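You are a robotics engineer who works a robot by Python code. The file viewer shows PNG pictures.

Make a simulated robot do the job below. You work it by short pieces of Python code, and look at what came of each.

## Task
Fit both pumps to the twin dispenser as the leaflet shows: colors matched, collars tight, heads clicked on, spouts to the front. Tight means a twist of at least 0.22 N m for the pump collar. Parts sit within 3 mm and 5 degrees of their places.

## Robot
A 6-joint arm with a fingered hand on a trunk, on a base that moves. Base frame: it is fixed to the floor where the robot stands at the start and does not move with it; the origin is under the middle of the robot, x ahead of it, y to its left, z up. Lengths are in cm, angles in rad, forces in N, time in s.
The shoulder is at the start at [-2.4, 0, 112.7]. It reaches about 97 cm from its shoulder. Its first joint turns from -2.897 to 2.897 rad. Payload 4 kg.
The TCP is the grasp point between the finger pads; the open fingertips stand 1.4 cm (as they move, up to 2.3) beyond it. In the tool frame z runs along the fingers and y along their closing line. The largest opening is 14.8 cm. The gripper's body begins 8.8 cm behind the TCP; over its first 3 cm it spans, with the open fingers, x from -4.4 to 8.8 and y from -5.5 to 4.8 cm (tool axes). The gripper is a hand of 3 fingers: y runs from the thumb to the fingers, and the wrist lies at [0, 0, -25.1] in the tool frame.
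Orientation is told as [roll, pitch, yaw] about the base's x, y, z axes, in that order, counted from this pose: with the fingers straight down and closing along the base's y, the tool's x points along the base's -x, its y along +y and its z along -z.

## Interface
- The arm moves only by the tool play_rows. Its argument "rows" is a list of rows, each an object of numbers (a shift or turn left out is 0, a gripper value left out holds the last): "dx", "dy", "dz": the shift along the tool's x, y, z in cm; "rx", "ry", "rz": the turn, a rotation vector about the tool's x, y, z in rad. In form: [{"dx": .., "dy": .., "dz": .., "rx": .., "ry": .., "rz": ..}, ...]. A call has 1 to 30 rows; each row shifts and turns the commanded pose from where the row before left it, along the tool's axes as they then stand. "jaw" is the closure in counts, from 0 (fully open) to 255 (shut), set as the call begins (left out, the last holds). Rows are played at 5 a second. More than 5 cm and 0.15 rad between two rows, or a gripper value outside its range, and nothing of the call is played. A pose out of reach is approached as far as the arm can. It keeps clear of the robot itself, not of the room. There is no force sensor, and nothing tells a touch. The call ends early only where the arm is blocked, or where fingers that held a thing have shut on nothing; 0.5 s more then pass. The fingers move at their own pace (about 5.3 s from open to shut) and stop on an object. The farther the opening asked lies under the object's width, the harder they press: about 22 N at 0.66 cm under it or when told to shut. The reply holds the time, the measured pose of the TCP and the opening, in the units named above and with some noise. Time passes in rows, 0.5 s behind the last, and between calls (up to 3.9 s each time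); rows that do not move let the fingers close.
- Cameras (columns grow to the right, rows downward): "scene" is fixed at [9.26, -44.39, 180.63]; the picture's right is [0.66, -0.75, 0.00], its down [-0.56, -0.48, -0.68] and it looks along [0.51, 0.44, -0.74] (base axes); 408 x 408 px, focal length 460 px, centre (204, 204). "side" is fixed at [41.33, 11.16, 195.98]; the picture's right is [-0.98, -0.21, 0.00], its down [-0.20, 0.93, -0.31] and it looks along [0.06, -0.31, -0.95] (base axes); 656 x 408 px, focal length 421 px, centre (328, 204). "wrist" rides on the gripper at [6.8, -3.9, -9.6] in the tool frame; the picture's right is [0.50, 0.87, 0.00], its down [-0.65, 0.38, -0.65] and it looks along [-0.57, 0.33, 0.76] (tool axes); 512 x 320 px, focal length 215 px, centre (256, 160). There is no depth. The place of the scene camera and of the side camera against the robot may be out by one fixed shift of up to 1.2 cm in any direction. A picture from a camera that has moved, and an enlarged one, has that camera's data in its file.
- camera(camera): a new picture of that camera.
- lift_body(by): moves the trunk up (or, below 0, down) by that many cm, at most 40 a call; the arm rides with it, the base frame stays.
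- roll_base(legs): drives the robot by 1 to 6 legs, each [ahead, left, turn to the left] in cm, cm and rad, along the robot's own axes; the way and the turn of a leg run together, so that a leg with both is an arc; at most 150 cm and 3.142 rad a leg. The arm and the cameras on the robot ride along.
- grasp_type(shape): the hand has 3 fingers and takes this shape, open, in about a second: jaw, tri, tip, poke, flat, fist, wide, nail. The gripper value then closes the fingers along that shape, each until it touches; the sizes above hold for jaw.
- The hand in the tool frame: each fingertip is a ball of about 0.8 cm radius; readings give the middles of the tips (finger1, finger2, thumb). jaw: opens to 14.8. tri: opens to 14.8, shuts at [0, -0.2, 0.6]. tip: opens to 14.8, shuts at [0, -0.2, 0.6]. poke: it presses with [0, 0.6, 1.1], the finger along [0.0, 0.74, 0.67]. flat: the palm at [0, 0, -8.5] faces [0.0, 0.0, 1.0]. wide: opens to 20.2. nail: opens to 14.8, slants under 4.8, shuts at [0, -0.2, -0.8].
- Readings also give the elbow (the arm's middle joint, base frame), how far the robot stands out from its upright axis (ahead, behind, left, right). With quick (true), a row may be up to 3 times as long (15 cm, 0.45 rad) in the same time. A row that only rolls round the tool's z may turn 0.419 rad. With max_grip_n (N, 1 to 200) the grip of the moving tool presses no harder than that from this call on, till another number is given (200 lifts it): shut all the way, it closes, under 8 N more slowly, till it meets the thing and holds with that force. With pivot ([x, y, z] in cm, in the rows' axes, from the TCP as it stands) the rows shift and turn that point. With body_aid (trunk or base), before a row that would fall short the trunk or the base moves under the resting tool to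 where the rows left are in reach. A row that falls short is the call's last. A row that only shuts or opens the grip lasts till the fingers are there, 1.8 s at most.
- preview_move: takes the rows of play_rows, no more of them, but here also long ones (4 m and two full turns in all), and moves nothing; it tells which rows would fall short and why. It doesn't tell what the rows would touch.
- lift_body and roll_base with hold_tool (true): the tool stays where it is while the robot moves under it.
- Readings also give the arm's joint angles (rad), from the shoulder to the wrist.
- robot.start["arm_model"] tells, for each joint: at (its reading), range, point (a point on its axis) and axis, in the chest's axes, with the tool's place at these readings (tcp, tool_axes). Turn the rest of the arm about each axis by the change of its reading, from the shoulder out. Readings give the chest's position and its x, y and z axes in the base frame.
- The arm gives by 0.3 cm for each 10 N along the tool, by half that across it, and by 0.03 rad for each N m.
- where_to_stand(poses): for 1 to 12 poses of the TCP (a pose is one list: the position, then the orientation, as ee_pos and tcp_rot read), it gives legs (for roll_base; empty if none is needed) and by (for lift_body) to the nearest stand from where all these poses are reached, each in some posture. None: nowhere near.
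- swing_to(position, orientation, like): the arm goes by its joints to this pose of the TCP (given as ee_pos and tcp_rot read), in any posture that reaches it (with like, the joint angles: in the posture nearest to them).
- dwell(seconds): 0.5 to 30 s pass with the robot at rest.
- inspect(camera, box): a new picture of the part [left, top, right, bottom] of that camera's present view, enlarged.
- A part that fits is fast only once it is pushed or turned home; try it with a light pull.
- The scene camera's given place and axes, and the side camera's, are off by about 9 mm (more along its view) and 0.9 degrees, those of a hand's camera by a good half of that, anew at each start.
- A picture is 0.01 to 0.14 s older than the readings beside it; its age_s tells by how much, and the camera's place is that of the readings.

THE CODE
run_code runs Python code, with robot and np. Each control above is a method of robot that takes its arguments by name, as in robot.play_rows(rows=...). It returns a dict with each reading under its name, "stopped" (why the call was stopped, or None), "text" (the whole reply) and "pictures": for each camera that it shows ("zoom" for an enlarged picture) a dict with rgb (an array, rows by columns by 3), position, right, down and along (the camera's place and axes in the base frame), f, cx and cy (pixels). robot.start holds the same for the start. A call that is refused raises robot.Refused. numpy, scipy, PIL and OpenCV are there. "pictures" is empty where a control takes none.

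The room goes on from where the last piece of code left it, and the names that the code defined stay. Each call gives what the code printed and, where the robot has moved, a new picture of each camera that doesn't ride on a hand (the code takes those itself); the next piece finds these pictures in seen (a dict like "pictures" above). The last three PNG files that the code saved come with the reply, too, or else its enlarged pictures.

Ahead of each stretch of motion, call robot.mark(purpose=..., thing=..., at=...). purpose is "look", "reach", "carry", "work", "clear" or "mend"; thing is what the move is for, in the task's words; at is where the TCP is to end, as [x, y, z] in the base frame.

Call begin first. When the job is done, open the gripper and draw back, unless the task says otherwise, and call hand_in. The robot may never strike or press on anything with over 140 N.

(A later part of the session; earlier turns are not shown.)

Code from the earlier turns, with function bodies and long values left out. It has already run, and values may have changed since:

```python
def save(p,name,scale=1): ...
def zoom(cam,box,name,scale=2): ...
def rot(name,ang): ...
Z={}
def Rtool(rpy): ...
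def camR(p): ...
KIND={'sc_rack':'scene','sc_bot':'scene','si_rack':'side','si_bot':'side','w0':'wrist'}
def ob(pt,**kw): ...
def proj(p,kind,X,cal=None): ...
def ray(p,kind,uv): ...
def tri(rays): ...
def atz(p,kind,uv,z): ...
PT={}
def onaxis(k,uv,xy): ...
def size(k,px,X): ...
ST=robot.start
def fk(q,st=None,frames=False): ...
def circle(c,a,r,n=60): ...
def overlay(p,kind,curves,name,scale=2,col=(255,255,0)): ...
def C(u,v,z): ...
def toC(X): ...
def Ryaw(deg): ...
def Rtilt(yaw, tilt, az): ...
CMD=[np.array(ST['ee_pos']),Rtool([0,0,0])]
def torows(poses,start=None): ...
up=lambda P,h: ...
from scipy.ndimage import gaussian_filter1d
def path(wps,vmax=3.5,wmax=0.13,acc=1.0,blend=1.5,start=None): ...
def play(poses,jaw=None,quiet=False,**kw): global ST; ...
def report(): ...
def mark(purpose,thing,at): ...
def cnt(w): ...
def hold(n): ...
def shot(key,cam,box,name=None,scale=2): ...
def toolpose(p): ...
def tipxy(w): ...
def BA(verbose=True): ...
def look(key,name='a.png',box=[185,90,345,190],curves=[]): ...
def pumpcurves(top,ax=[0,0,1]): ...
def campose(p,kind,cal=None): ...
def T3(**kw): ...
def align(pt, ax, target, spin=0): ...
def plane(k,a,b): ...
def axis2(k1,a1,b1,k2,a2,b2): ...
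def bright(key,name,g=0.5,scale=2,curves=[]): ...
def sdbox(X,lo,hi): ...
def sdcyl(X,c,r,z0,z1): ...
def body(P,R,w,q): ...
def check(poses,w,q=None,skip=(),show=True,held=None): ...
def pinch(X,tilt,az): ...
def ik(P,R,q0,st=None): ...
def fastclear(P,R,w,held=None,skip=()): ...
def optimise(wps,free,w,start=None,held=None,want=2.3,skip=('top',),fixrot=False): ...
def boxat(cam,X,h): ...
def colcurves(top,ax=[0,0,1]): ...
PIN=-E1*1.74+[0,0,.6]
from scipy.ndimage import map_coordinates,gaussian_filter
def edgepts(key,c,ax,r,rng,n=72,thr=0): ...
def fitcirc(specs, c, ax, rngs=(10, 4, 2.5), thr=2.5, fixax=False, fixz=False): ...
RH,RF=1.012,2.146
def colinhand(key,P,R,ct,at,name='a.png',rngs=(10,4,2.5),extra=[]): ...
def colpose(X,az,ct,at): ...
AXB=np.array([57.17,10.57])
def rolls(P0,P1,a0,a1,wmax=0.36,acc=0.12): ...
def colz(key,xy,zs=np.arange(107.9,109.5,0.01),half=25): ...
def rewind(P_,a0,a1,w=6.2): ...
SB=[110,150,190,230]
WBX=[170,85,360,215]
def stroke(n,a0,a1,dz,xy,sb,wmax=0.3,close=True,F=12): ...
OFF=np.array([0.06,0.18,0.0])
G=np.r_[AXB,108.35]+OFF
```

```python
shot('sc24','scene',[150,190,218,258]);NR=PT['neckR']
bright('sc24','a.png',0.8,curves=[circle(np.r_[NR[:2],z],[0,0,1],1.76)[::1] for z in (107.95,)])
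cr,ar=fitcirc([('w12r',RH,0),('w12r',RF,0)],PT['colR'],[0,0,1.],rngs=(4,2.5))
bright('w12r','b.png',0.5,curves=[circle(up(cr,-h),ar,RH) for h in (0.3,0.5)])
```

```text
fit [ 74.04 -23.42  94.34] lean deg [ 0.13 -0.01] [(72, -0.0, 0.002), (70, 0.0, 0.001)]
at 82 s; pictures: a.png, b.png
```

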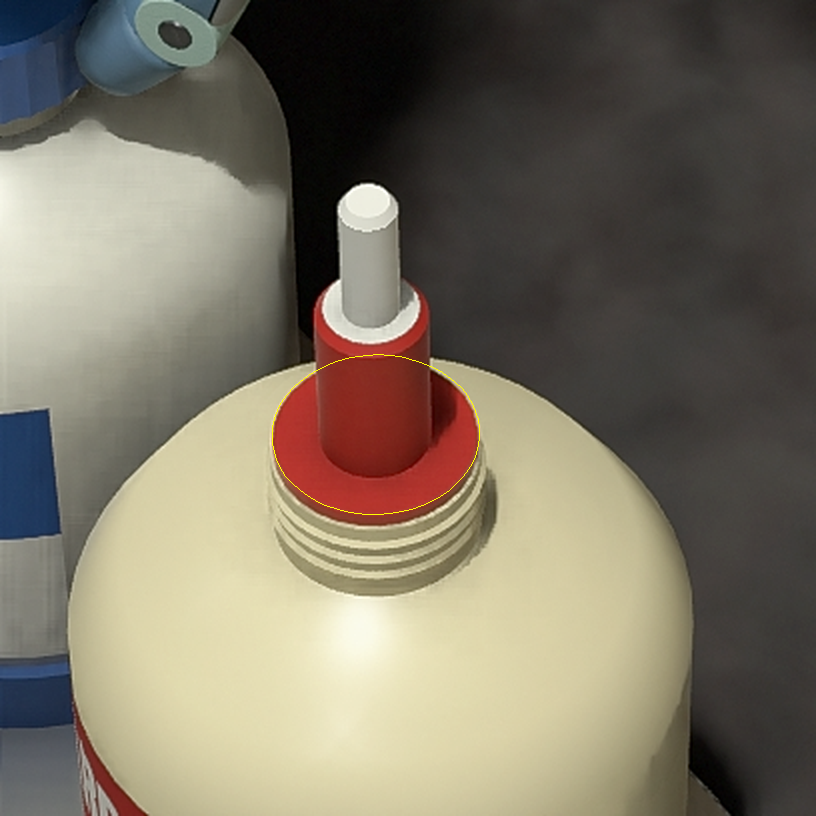

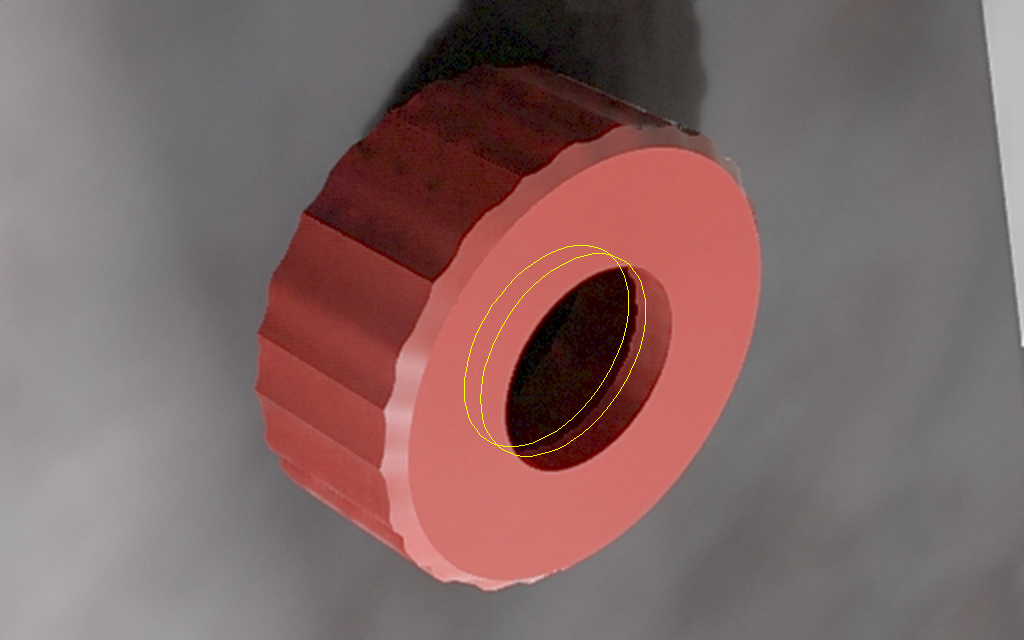

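```python
G=np.r_[AXB,108.2]+OFF
mark('work','blue collar',up(G,-.1))
rewind(G,-100,80)
stroke(4,80,0,-0.07,AXB,SB,wmax=0.18,F=8)
bright('scs4','c.png',0.8,curves=colcurves(np.r_[AXB,108.49]))
```

```text
t 85.9 pos [57.21, 10.58, 108.24] err [-0.02 -0.17  0.04] rot err mrad [1.3 1.8 3.7] w 6.18 tips [[3.34, 2.07, 0.66], [-3.44, 1.96, 0.61], [-0.01, -3.97, 0.65]] q [-0.185, 0.546, 0.0, 1.183, -0.023, 1.285, -2.78]
t 87.4 pos [57.2, 10.57, 108.21] err [-0.03 -0.18  0.01] rot err mrad [ 2.3  1.6 -0.3] w 4.05 tips [[2.5, 1.47, 0.62], [-2.39, 1.21, 0.6], [-0.01, -2.83, 0.62]] q [-0.185, 0.546, 0.0, 1.185, -0.023, 1.283, -2.775]
cam-derived tcp [ 57.09  10.73 108.18] cmd-act [0.14 0.02 0.02] rot [-1.7  1.3 -2.8]
t 89.9 pos [57.14, 10.49, 108.11] err [-0.09 -0.26 -0.02] rot err mrad [-1. -1.  2.] w 4.06 tips [[2.4, 1.33, 0.61], [-2.38, 1.3, 0.61], [-0.01, -2.83, 0.62]] q [-0.187, 0.545, 0.0, 1.19, -0.028, 1.276, -1.379]
cam-derived tcp [ 57.21  10.59 108.09] cmd-act [0.02 0.16 0.04] rot [-2.7 -0.4  0.5]
collar top [108.4, 108.39]
at 90 s; pictures: scene, side, a.png, b.png, c.png
```

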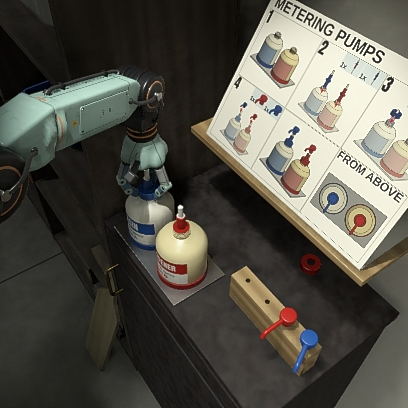

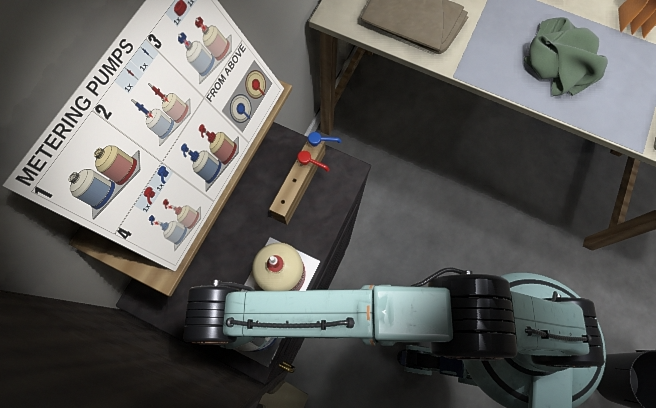

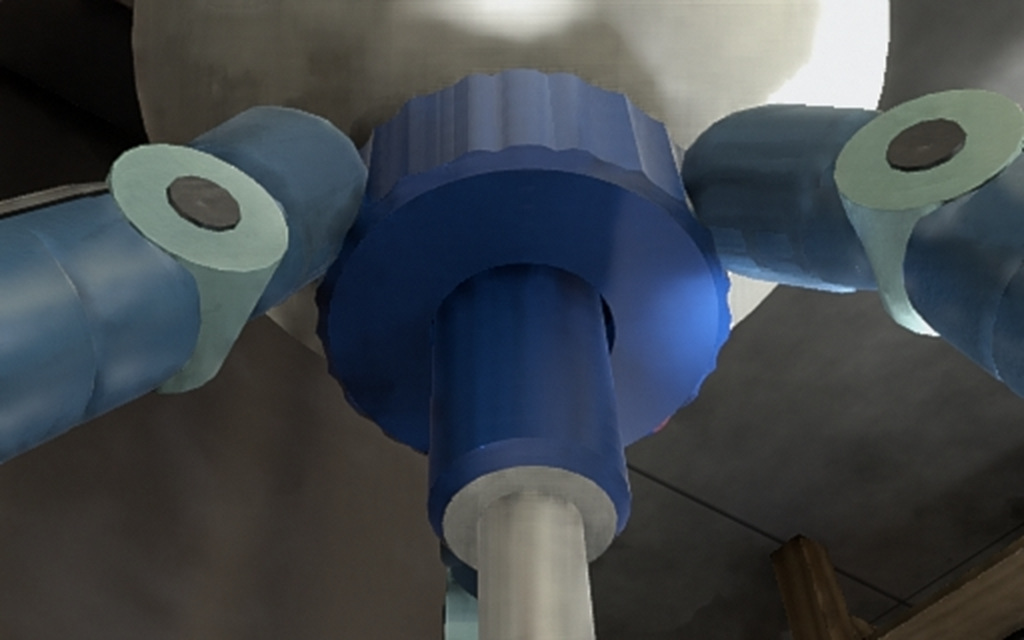

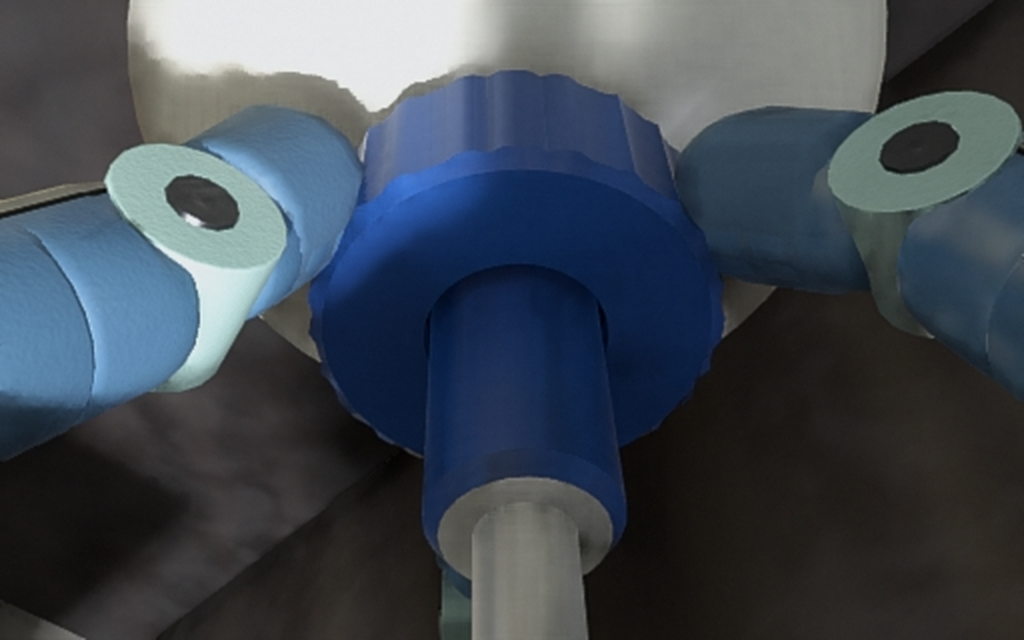

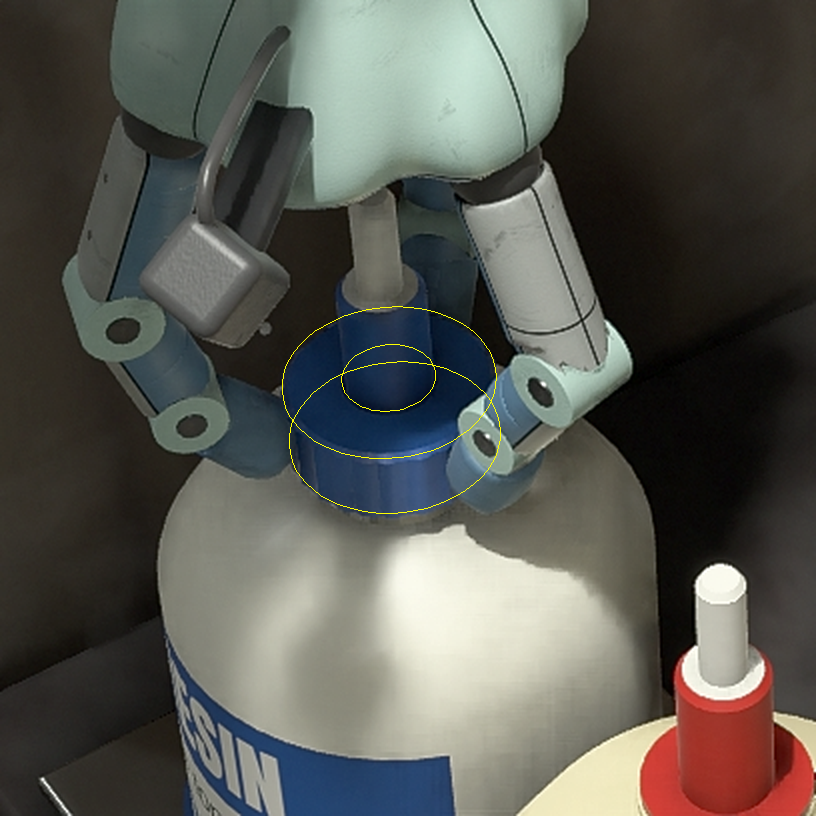

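```python
stroke(5,0,-50,-0.04,AXB,SB,wmax=0.15,close=False)
```

```text
t 91.7 pos [57.17, 10.44, 108.07] err [-0.06 -0.31 -0.02] rot err mrad [-3.3  2.4 -2.3] w 4.03 tips [[2.4, 1.33, 0.61], [-2.38, 1.3, 0.61], [-0.01, -2.83, 0.62]] q [-0.187, 0.55, 0.0, 1.183, -0.028, 1.285, -0.504]
cam-derived tcp [ 57.26  10.48 108.04] cmd-act [-0.03  0.27  0.05] rot [-2.1  5.6 -0.5]
collar top [109.24, 108.48]
at 92 s; pictures: scene, side, b.png
```

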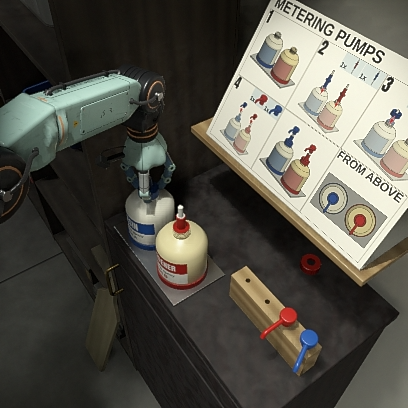

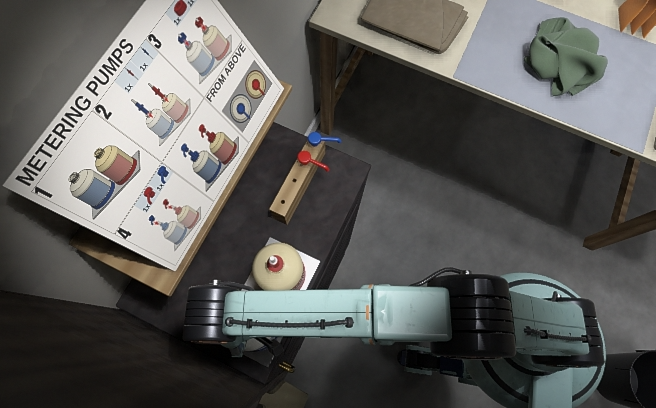

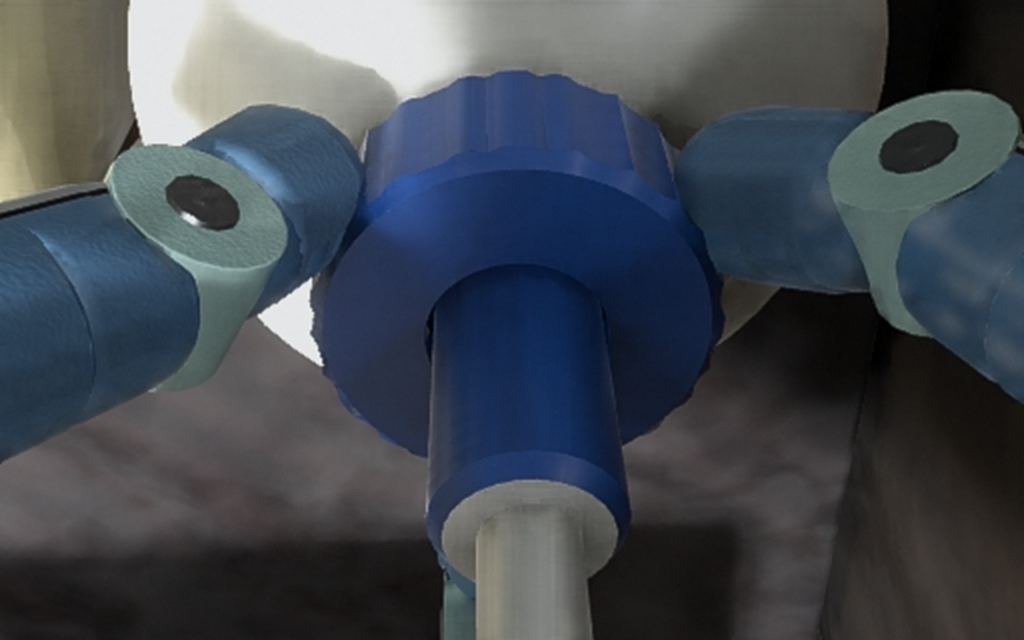

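```python
stroke(6,-50,-100,-0.04,AXB,SB,wmax=0.15,close=False)
```

```text
t 93.5 pos [57.22, 10.43, 107.94] err [-0.01 -0.32 -0.11] rot err mrad [-2.3  4.5  1.3] w 4.04 tips [[2.4, 1.33, 0.61], [-2.38, 1.3, 0.61], [-0.01, -2.83, 0.62]] q [-0.185, 0.55, 0.0, 1.185, -0.026, 1.283, 0.363]
cam-derived tcp [ 57.19  10.45 107.98] cmd-act [0.04 0.3  0.07] rot [3.9 4.6 2.6]
collar top [108.3, 108.26]
at 93 s; pictures: scene, side, b.png
```

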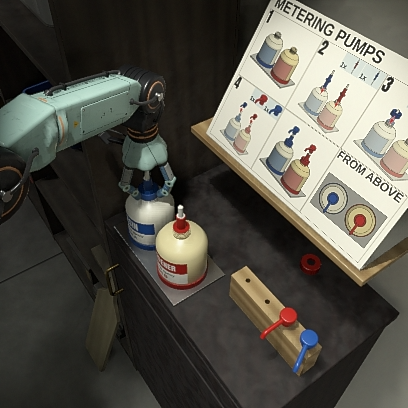

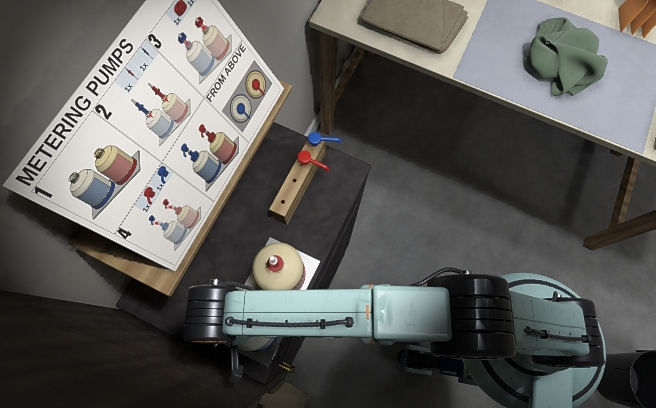

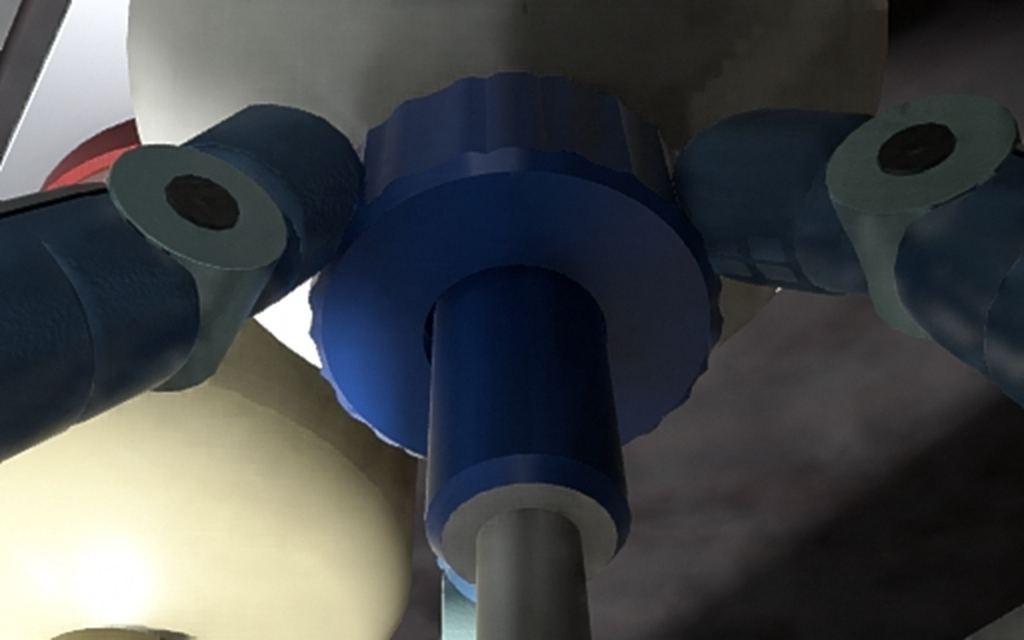

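```python
stroke(7,-100,-107,0,AXB,SB,wmax=0.06,close=False)
```

```text
t 94.4 pos [57.18, 10.41, 107.92] err [-0.05 -0.34 -0.13] rot err mrad [2.8 2.3 2.5] w 4.12 tips [[2.4, 1.33, 0.61], [-2.44, 1.42, 0.65], [0.06, -2.76, 0.52]] q [-0.183, 0.545, 0.0, 1.192, -0.023, 1.276, 0.482]
cam-derived tcp [ 57.18  10.4  107.99] cmd-act [0.05 0.35 0.06] rot [3.9 1.4 2.2]
collar top [108.29, 108.25]
at 94 s; pictures: scene, side, b.png
```

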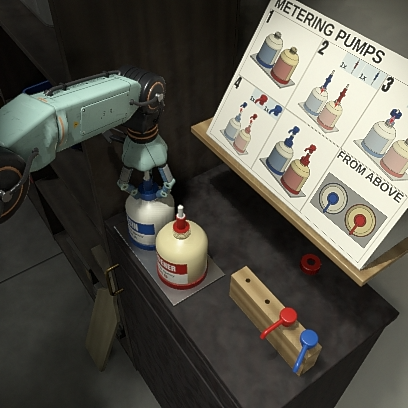

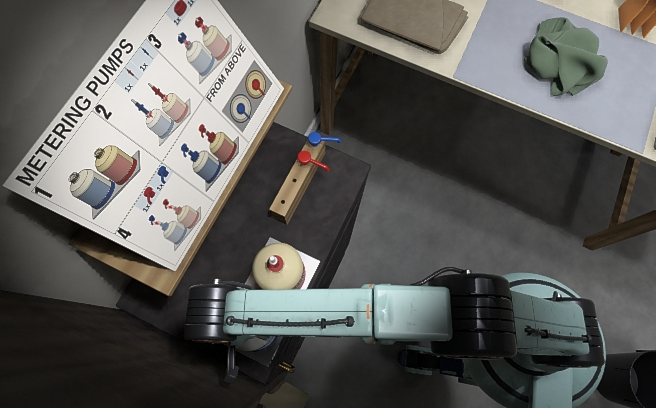

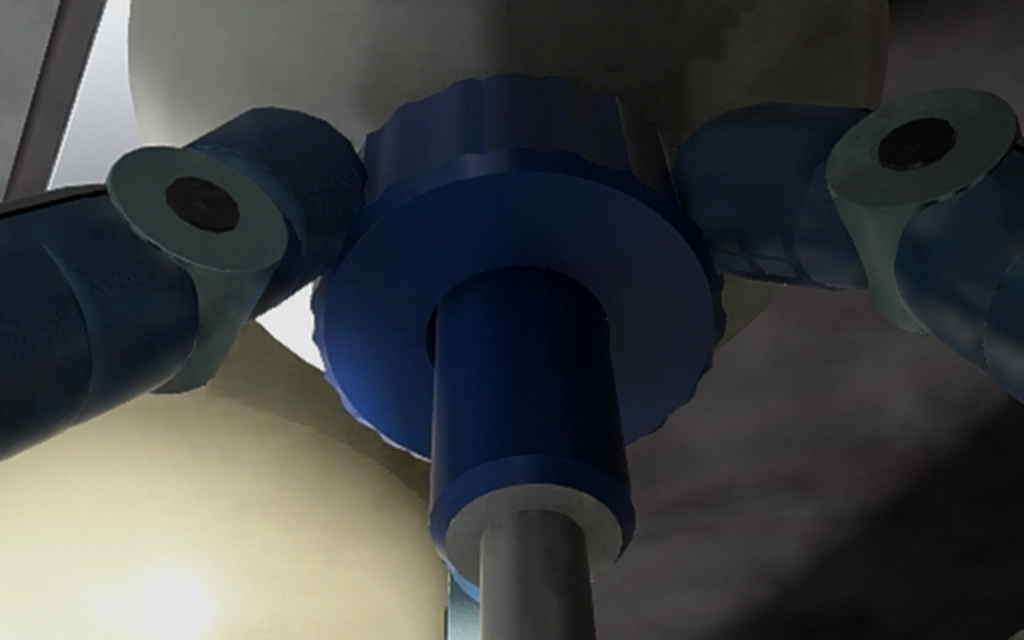

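```python
import cv2
def knurl(key,ztop=None):
    # phase of the knurls in the tool frame, from the lower rim's outline
    p=Z[key];return p
G=np.r_[AXB,108.03]+OFF+[0,0.05,0]
mark('work','blue collar',G)
r=play(hold(1),jaw=cnt(6.2))
play(rolls(CMD[0].copy(),G,-107,-37,wmax=0.4,acc=0.16))
stroke(8,-37,-57,0,AXB,SB,wmax=0.08,F=10)
```

```text
t 95.4 pos [57.11, 10.72, 108.05] err [-0.12 -0.03  0.  ] rot err mrad [4.7 1.7 2.5] w 6.32 tips [[3.38, 1.85, 0.59], [-3.34, 1.97, 0.63], [0.0, -3.9, 0.65]] q [-0.185, 0.545, 0.0, 1.189, -0.021, 1.278, 0.482]
t 96.9 pos [57.21, 10.63, 108.01] err [-0.02 -0.17 -0.02] rot err mrad [-1.6 -3.8 -1.2] w 6.33 tips [[3.38, 1.85, 0.59], [-3.34, 1.97, 0.63], [-0.03, -3.96, 0.54]] q [-0.187, 0.546, 0.0, 1.189, -0.026, 1.272, -0.731]
t 98.3 pos [57.19, 10.64, 107.99] err [-0.04 -0.16 -0.04] rot err mrad [ 1.8 -2.6 -0.2] w 4.27 tips [[2.3, 1.24, 0.62], [-2.36, 1.32, 0.61], [-0.05, -3.05, 0.6]] q [-0.187, 0.546, 0.0, 1.19, -0.026, 1.272, -0.731]
cam-derived tcp [ 57.33  10.65 107.96] cmd-act [-0.1   0.15  0.07] rot [ 0.3 -0.6 -2.2]
t 99.8 pos [57.18, 10.66, 108.01] err [-0.05 -0.14 -0.02] rot err mrad [-2.8  0.6  8.8] w 4.19 tips [[2.43, 1.04, 0.57], [-2.25, 1.58, 0.56], [-0.05, -3.05, 0.6]] q [-0.188, 0.548, 0.0, 1.185, -0.03, 1.279, -0.389]
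cam-derived tcp [ 57.24  10.68 108.  ] cmd-act [-0.01  0.12  0.03] rot [-3.8  2.6  9.9]
collar top [109.04, 108.24]
at 100 s; pictures: scene, side, a.png, b.png
```

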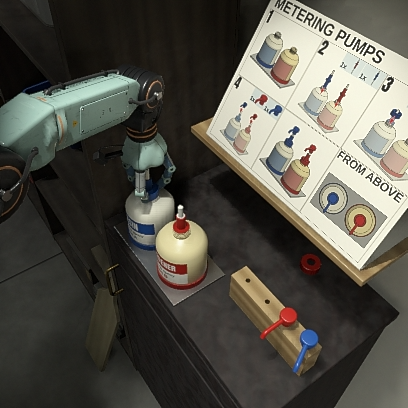

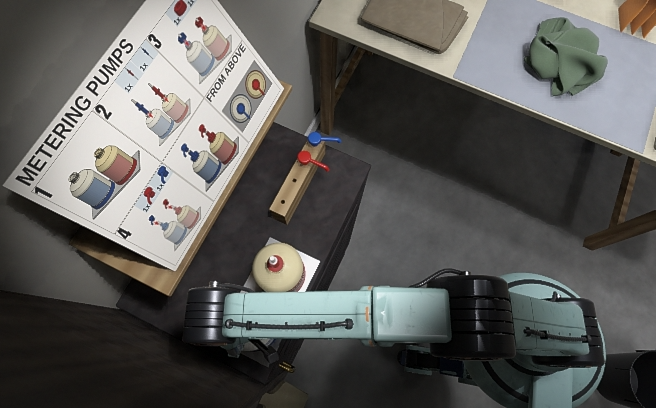

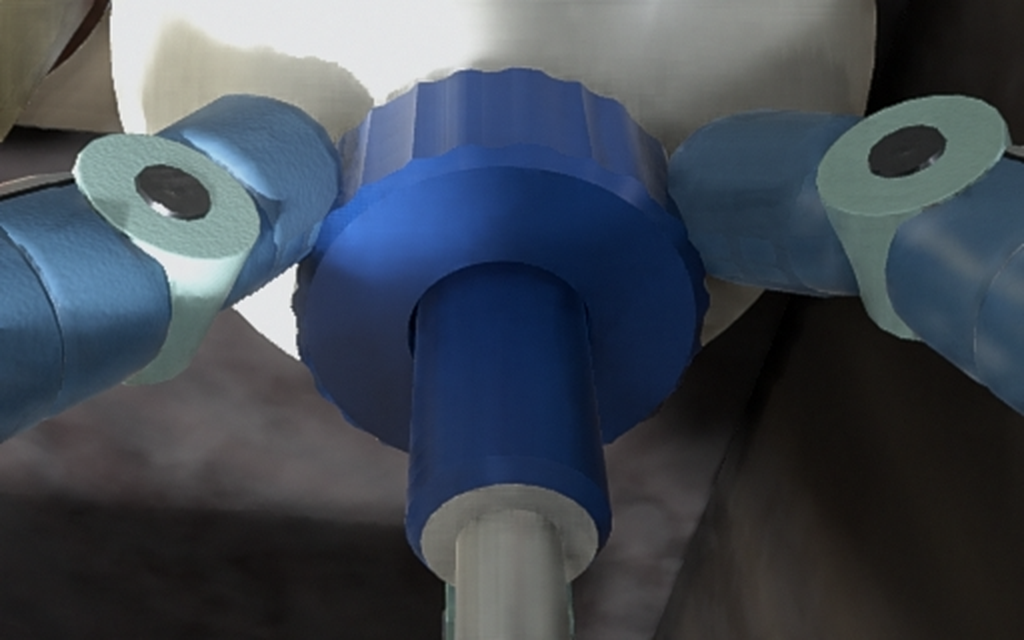

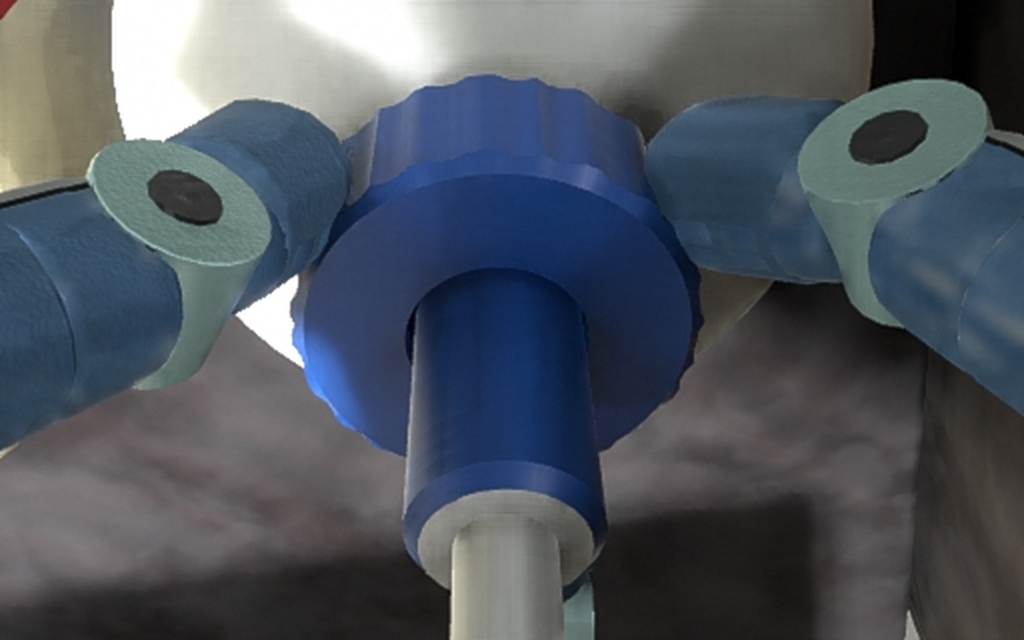

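```python
stroke(9,-57,-67,0,AXB,SB,wmax=0.07,close=False)
def shift(k1,k2,box):
    a=np.asarray(Z[k1]['rgb'],np.float32).mean(2)[box[1]:box[3],box[0]:box[2]];b=np.asarray(Z[k2]['rgb'],np.float32).mean(2)[box[1]:box[3],box[0]:box[2]]
    M=np.eye(2,3,dtype=np.float32);cc,M=cv2.findTransformECC(a,b,M,cv2.MOTION_TRANSLATION,(3,100,1e-6),None,5);return M[:,2],cc
print('red pump shift px',shift('sc23','scs9',[325,275,400,400]))
shot('wt1','wrist',None,'c.png',1.5);
```

```text
t 100.8 pos [57.18, 10.65, 108.01] err [-0.05 -0.15 -0.02] rot err mrad [-2.6  1.  13.4] w 4.16 tips [[2.2, 1.23, 0.62], [-2.25, 1.58, 0.56], [-0.05, -3.05, 0.6]] q [-0.188, 0.55, 0.0, 1.185, -0.03, 1.279, -0.216]
cam-derived tcp [ 57.2   10.61 108.05] cmd-act [ 0.03  0.19 -0.02] rot [-4.4  1.6 12.1]
collar top [107.93, 108.22]
red pump shift px (array([ 0.02, -0.03], dtype=float32), 0.9957273438895182)
at 101 s; pictures: scene, side, b.png, c.png
```

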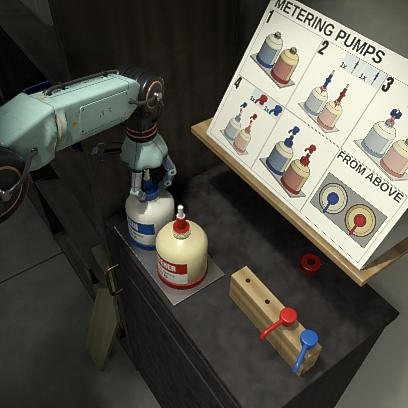

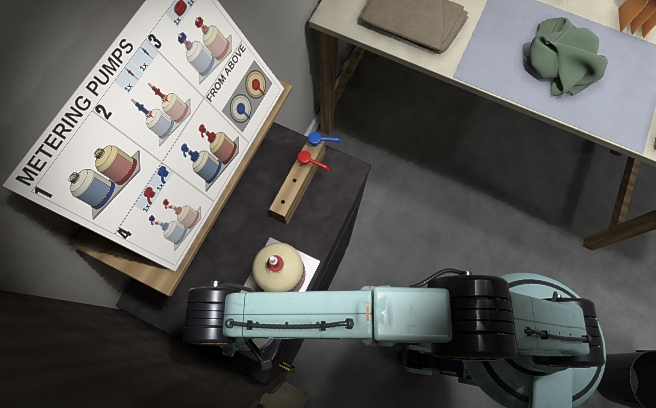

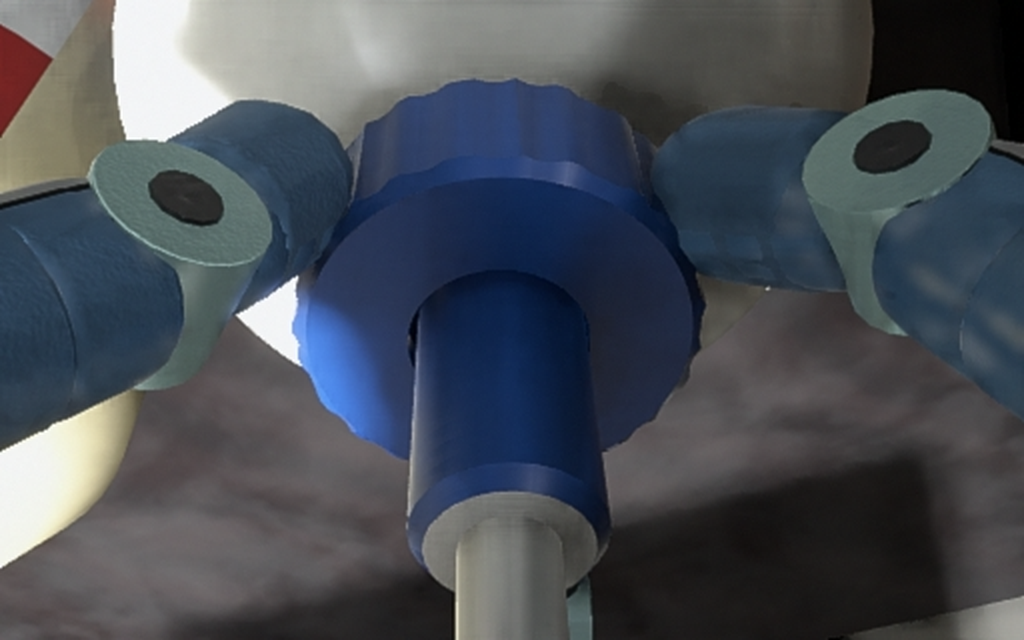

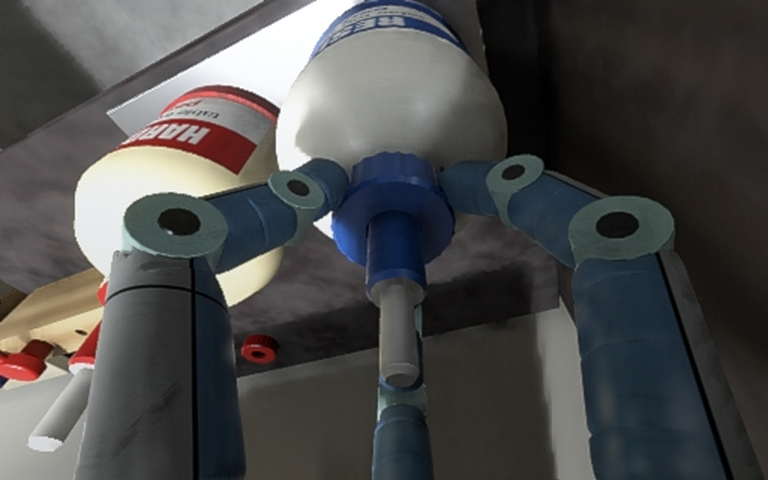

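```python
U=np.r_[CMD[0][:2],117.8]
mark('clear','blue collar',U)
r=play(hold(1),jaw=cnt(7.2))
P,R=look('wt2',name=None,box=WBX)
XR=np.r_[PT['colR'][:2],93.72]
for t,az in [(45,-18),(46,-18),(46,-20),(47,-19)]:
    print(t,az,end=' ');check([pinch(XR,t,az)],6.6,q=[0.3,.8,0,1.2,0,.2,1.1])
wps=[(U,CMD[1]),(C(53.2,12,116.5),Rtilt(-105,14,0)),(C(56,0,112),Rtilt(-145,28,-12)),(C(65,-4,105.5),Rtilt(-165,38,-18)),pinch(XR+[-3.6,1.15,3.0],45.5,-18.5)]
w2=optimise(wps,[1,2,3],7.2,want=2.1,fixrot=True)
ps=path(w2,vmax=2.2,wmax=0.115,acc=0.6,blend=3);check(ps,7.2);
print(robot.preview_move(rows=torows(ps[1::2]))['text'])
```

```text
t 102.0 pos [57.16, 10.63, 108.01] err [-0.07 -0.17 -0.02] rot err mrad [-4.9  1.2 -0.6] w 7.22 tips [[3.79, 2.19, 0.64], [-3.8, 2.16, 0.63], [-0.11, -4.32, 0.56]] q [-0.188, 0.55, 0.0, 1.185, -0.03, 1.279, -0.206]
cam-derived tcp [ 57.27  10.48 108.06] cmd-act [-0.04  0.32 -0.03] rot [-4.   2.2 -0.5]
45 -18 1 {'shelf': (1.89, 'drum', 0), 'leaflet': (2.35, 'drum', 0), 'top': (0.15, 'tip1', 0), 'wall': (3.63, 'tip0', 0)} 
  q [0.29 0.85 0.   1.24 0.08 0.15 1.01] min [0.29 0.85 0.   1.24 0.08 0.15 1.01] max [0.29 0.85 0.   1.24 0.08 0.15 1.01] step 
46 -18 1 {'shelf': (2.27, 'drum', 0), 'leaflet': (2.61, 'drum', 0), 'rack': (3.96, 'hand', 0), 'top': (0.15, 'tip1', 0), 'wall': (3.7, 'tip0', 0)} 
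  q [0.29 0.84 0.   1.26 0.1  0.11 1.  ] min [0.29 0.84 0.   1.26 0.1  0.11 1.  ] max [0.29 0.84 0.   1.26 0.1  0.11 1.  ] step 
46 -20 1 {'shelf': (1.92, 'drum', 0), 'leaflet': (2.39, 'drum', 0), 'rack': (3.99, 'hand', 0), 'top': (0.15, 'tip1', 0), 'wall': (3.72, 'tip0', 0)} 
  q [ 0.28  0.84  0.    1.26 -0.19  0.12  1.31] min [ 0.28  0.84  0.    1.26 -0.19  0.12  1.31] max [ 0.28  0.84  0.    1.26 -0.19  0.12  1.31] step 
47 -19 1 {'shelf': (2.84, 'drum', 0), 'leaflet': (2.64, 'drum', 0), 'rack': (3.79, 'hand', 0), 'top': (0.14, 'tip1', 0), 'wall': (3.78, 'tip0', 0)} 
  q [ 0.29  0.84  0.    1.28 -0.09  0.08  1.19] min [ 0.29  0.84  0.    1.28 -0.09  0.08  1.19] max [ 0.29  0.84  0.    1.28 -0.09  0.08  1.19] step 
[ 52.48  11.66 116.09] lean 14.0
[ 55.06   2.32 110.71] lean 28.0
[ 65.28  -2.11 104.14] lean 38.0
32 {'shelf': (1.73, 'cam', 25), 'leaflet': (1.94, 'cam', 23), 'rack': (1.64, 'finger1', 25), 'cab': (3.14, 'finger0', 0), 'top': (3.04, 'tip1', 31), 'bottleR': (2.06, 'finger2', 21), 'pumpR': (1.98, 'tip2', 15), 'bottleB': (1.56, 'tip2', 0), 'pumpB': (2.18, 'tip0', 8)} 
  q [0.29 0.7  0.   1.44 0.04 0.08 1.05] min [-0.19  0.16  0.    0.99 -0.05  0.08 -0.22] max [0.29 0.7  0.   1.82 0.04 1.51 1.11] step [0.03 0.06 0.   0.1  0.04 0.08 0.1 ]
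every row is in reach
fingertips at the last pose, as now bent (base frame): [[74.5, -23.7, 101.1], [68.9, -25.9, 96.4], [71.3, -18.6, 96.4]]
at 102 s; pictures: scene, side, 170_zoom.png
```

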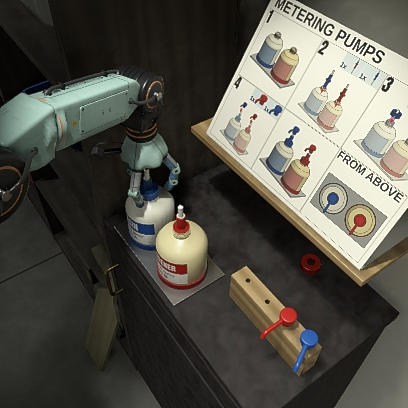

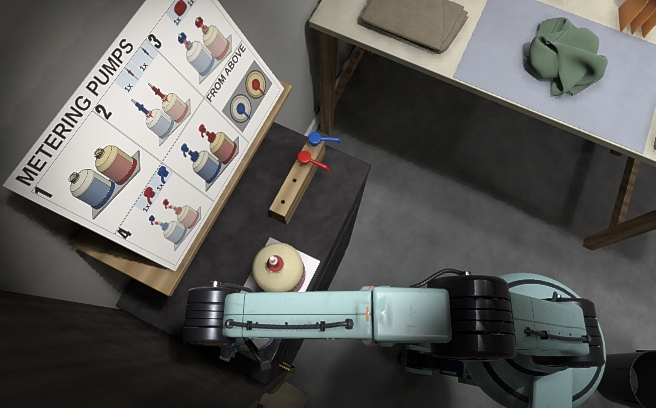

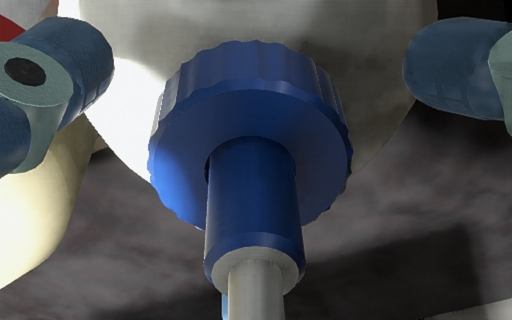

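```python
w2[-1]=pinch(XR+[-3.7,1.2,2.8],43,-18.3)
w2[3]=(w2[3][0],Rtilt(-168,40,-16))
w2=optimise(w2,[1,2,3],7.2,want=2.2,fixrot=True)
ps=path(w2,vmax=2.35,wmax=0.125,acc=0.6,blend=2.5);check(ps,7.2);
assert len(ps)<=30
WR=list(w2)
mark('reach','red collar',pinch(XR,44.5,-18.3)[0])
r=play(ps)
P,R=look('w30',name=None,box=boxat('wrist',PT['colR'],50))
c,ax=fitcirc([('w30',RH,0),('w30',RF,0)],PT['colR'],[0,0,1.],rngs=(10,4,2.5))
bright('w30','a.png',0.6,curves=colcurves(c,ax));print(PT['colR'])
```

```text
[ 52.42  11.75 116.28] lean 14.0
[ 54.93   2.04 110.36] lean 28.0
[ 65.27  -2.62 104.33] lean 40.0
30 {'shelf': (1.44, 'cam', 23), 'leaflet': (1.71, 'cam', 22), 'rack': (1.4, 'finger1', 23), 'cab': (3.14, 'finger0', 0), 'top': (2.86, 'tip1', 29), 'bottleR': (2.16, 'finger2', 19), 'pumpR': (2.13, 'tip1', 10), 'bottleB': (1.56, 'tip2', 0), 'pumpB': (2.28, 'tip0', 7)} 
  q [0.29 0.71 0.   1.4  0.06 0.15 1.03] min [-0.19  0.16  0.    0.98 -0.03  0.15 -0.22] max [0.29 0.71 0.   1.83 0.13 1.52 1.03] step [0.04 0.07 0.   0.12 0.03 0.1  0.09]
t 108.6 pos [71.35, -22.47, 98.11] err [ 0.21 -0.01 -0.04] rot err mrad [ 3.2 -3.3 -2.9] w 7.21 tips [[3.79, 2.19, 0.64], [-3.8, 2.16, 0.63], [-0.11, -4.32, 0.56]] q [0.295, 0.714, 0.0, 1.396, 0.073, 0.154, 1.025]
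cam-derived tcp [ 71.24 -22.64  98.06] cmd-act [-0.1   0.19  0.08] rot [ 1.9 -3.5 -0.1]
fit [ 73.86 -23.21  94.83] lean deg [ 3.91 -1.15] [(52, -0.004, 0.01), (53, 0.001, 0.014)]
[ 74.02 -23.38  94.37]
at 109 s; pictures: scene, side, a.png
```

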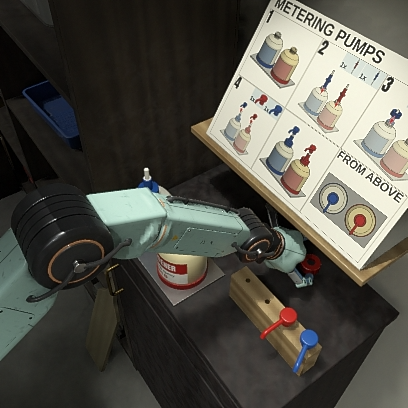

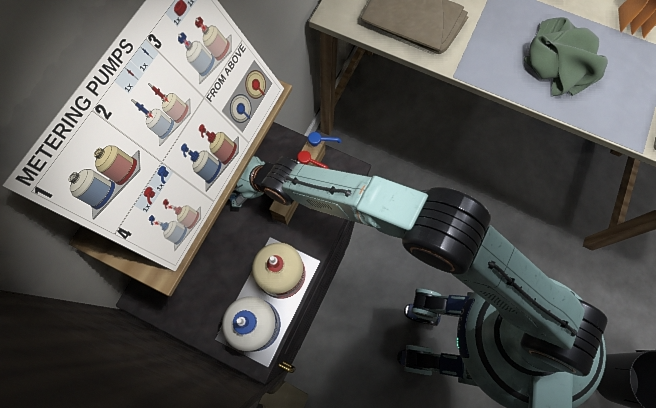

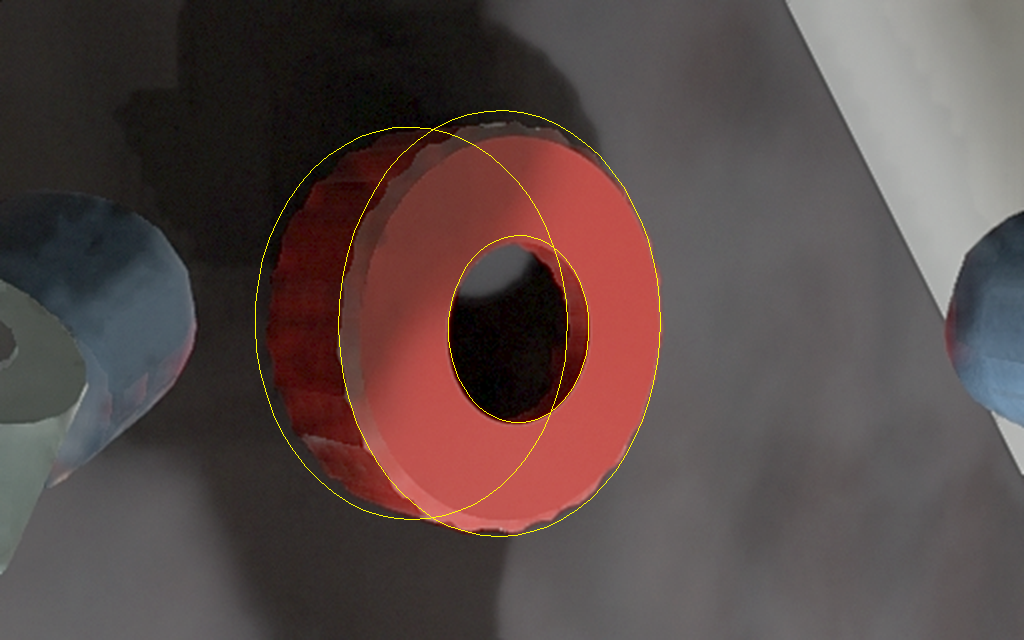

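```python
c,ax=fitcirc([('w30',RH,0)],atz(Z['w30'],'wrist',(519/2,332/2),94.37),[0,0,1.],rngs=(3,2),fixax=True)
c,ax=fitcirc([('w30',RH,0),('w30',RF,0)],c,[0,0,1.],rngs=(2.5,2))
OFF=(CMD[0]-P)+(c-PT['colR']);print(OFF)
assert np.abs(OFF).max()<0.45
Pg,Rg=pinch(np.r_[PT['colR'][:2],93.78]+OFF,44.5,-18.3)
ps=path([(Pg+[-1.5,0.5,1.5],Rg),(Pg,Rg)],vmax=1.0,acc=0.3,blend=1.0);check(ps,6.6)
r=play(ps,jaw=cnt(6.6))
P,R=look('w31',name=None,box=[170,95,310,205])
c,ax=fitcirc([('w31',RH,0)],PT['colR'],[0,0,1.],rngs=(12,6,3,2),fixax=True,fixz=True)
c,ax=fitcirc([('w31',RH,0),('w31',RF,0)],c,[0,0,1.],rngs=(3,2))
print('pinch point',P+R@PIN,'\ntips',P+np.array(ST['fingertips'])@R.T)
bright('w31','a.png',0.6,curves=colcurves(c,ax))
```

```text
fit [ 74.01 -23.61  94.28] lean deg [ 0.03 -0.02] [(70, 0.0, 0.001)]
fit [ 74.01 -23.62  94.27] lean deg [0.18 0.21] [(70, 0.0, 0.001), (63, 0.0, 0.004)]
[-0.12 -0.04 -0.01]
8 {'shelf': (1.85, 'drum', 6), 'leaflet': (2.11, 'drum', 6), 'rack': (2.94, 'hand', 0), 'top': (0.2, 'tip1', 7), 'wall': (3.7, 'tip0', 7)} 
  q [0.29 0.85 0.   1.23 0.05 0.16 1.04] min [0.29 0.72 0.   1.23 0.05 0.14 1.03] max [0.29 0.85 0.   1.39 0.06 0.16 1.04] step [0.   0.03 0.   0.04 0.   0.01 0.  ]
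t 110.3 pos [74.77, -23.86, 95.4] err [ 0.08 -0.18 -0.01] rot err mrad [ 3.4  1.6 -1.6] w 6.61 tips [[3.53, 2.06, 0.58], [-3.5, 2.01, 0.56], [0.01, -4.14, 0.63]] q [0.297, 0.845, 0.0, 1.23, 0.077, 0.166, 1.019]
cam-derived tcp [ 74.66 -23.85  95.34] cmd-act [0.03 0.17 0.08] rot [ 4.5 -0.6 -0.4]
fit [ 74.   -23.42  94.35] lean deg [ 0.02 -0.41] [(72, -0.005, 0.005)]
fit [ 74.01 -23.5   94.24] lean deg [-0.26  0.2 ] [(71, 0.0, 0.003), (59, -0.0, 0.005)]
pinch point [ 73.88 -23.58  93.69] 
tips [[ 77.8  -24.92  97.79]
 [ 72.56 -26.82  93.51]
 [ 74.81 -20.11  93.46]]
at 110 s; pictures: scene, side, a.png
```

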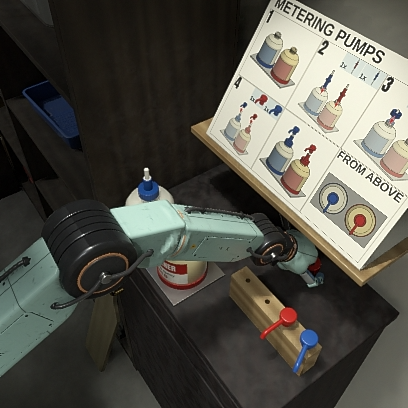

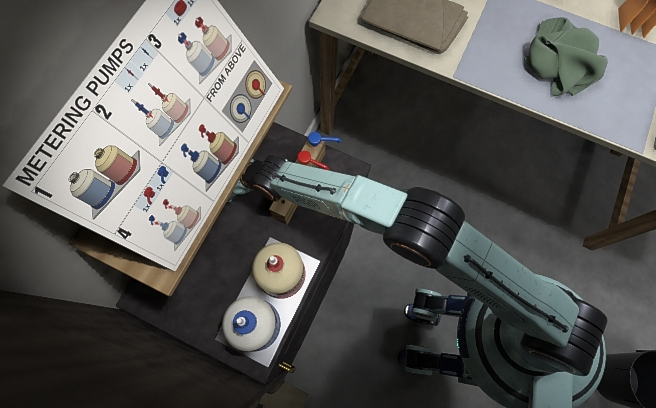

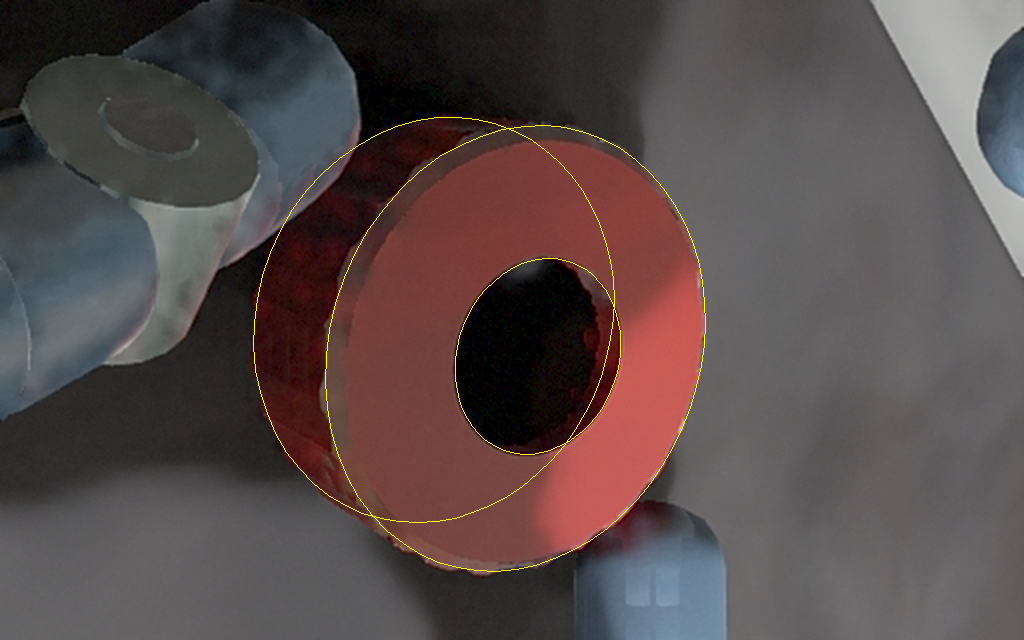

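```python
ps=[(CMD[0]+[0.08,0.08,-0.13],CMD[1])]*6
r=play(ps,jaw=cnt(4.6),max_grip_n=7.9)
P,R=look('w32',name=None,box=[170,95,310,205])
print('tips',P+np.array(ST['fingertips'])@R.T)
ct,at=colinhand('w32',P,R,R.T@(c+[.1,0,.15]-P),R.T@[0,0,1.],rngs=(12,6,3,2))
```

```text
t 112.0 pos [74.84, -23.69, 95.28] err [ 0.07 -0.09 -0.  ] rot err mrad [ 4.4 -1.2 -0.6] w 4.7 tips [[2.15, 1.23, 0.38], [-2.94, 1.79, 0.53], [-0.02, -3.14, 0.59]] q [0.295, 0.848, 0.0, 1.229, 0.066, 0.164, 1.03]
cam-derived tcp [ 74.87 -23.84  95.22] cmd-act [-0.11  0.23  0.06] rot [ 4.3 -1.7  1.8]
tips [[ 76.8  -24.47  96.69]
 [ 73.17 -26.45  93.67]
 [ 75.04 -21.03  93.7 ]]
fit [ 74.19 -23.78  94.45] lean deg [-0.79  0.29] [(71, 0.0, 0.001)]
fit [ 74.19 -23.8   94.42] lean deg [-0.69  0.77] [(70, -0.0, 0.001), (67, 0.0, 0.006)]
in hand [-0.98 -0.36  0.11] [ 60.41  33.3  -72.4 ]
at 112 s; pictures: scene, side, a.png
```

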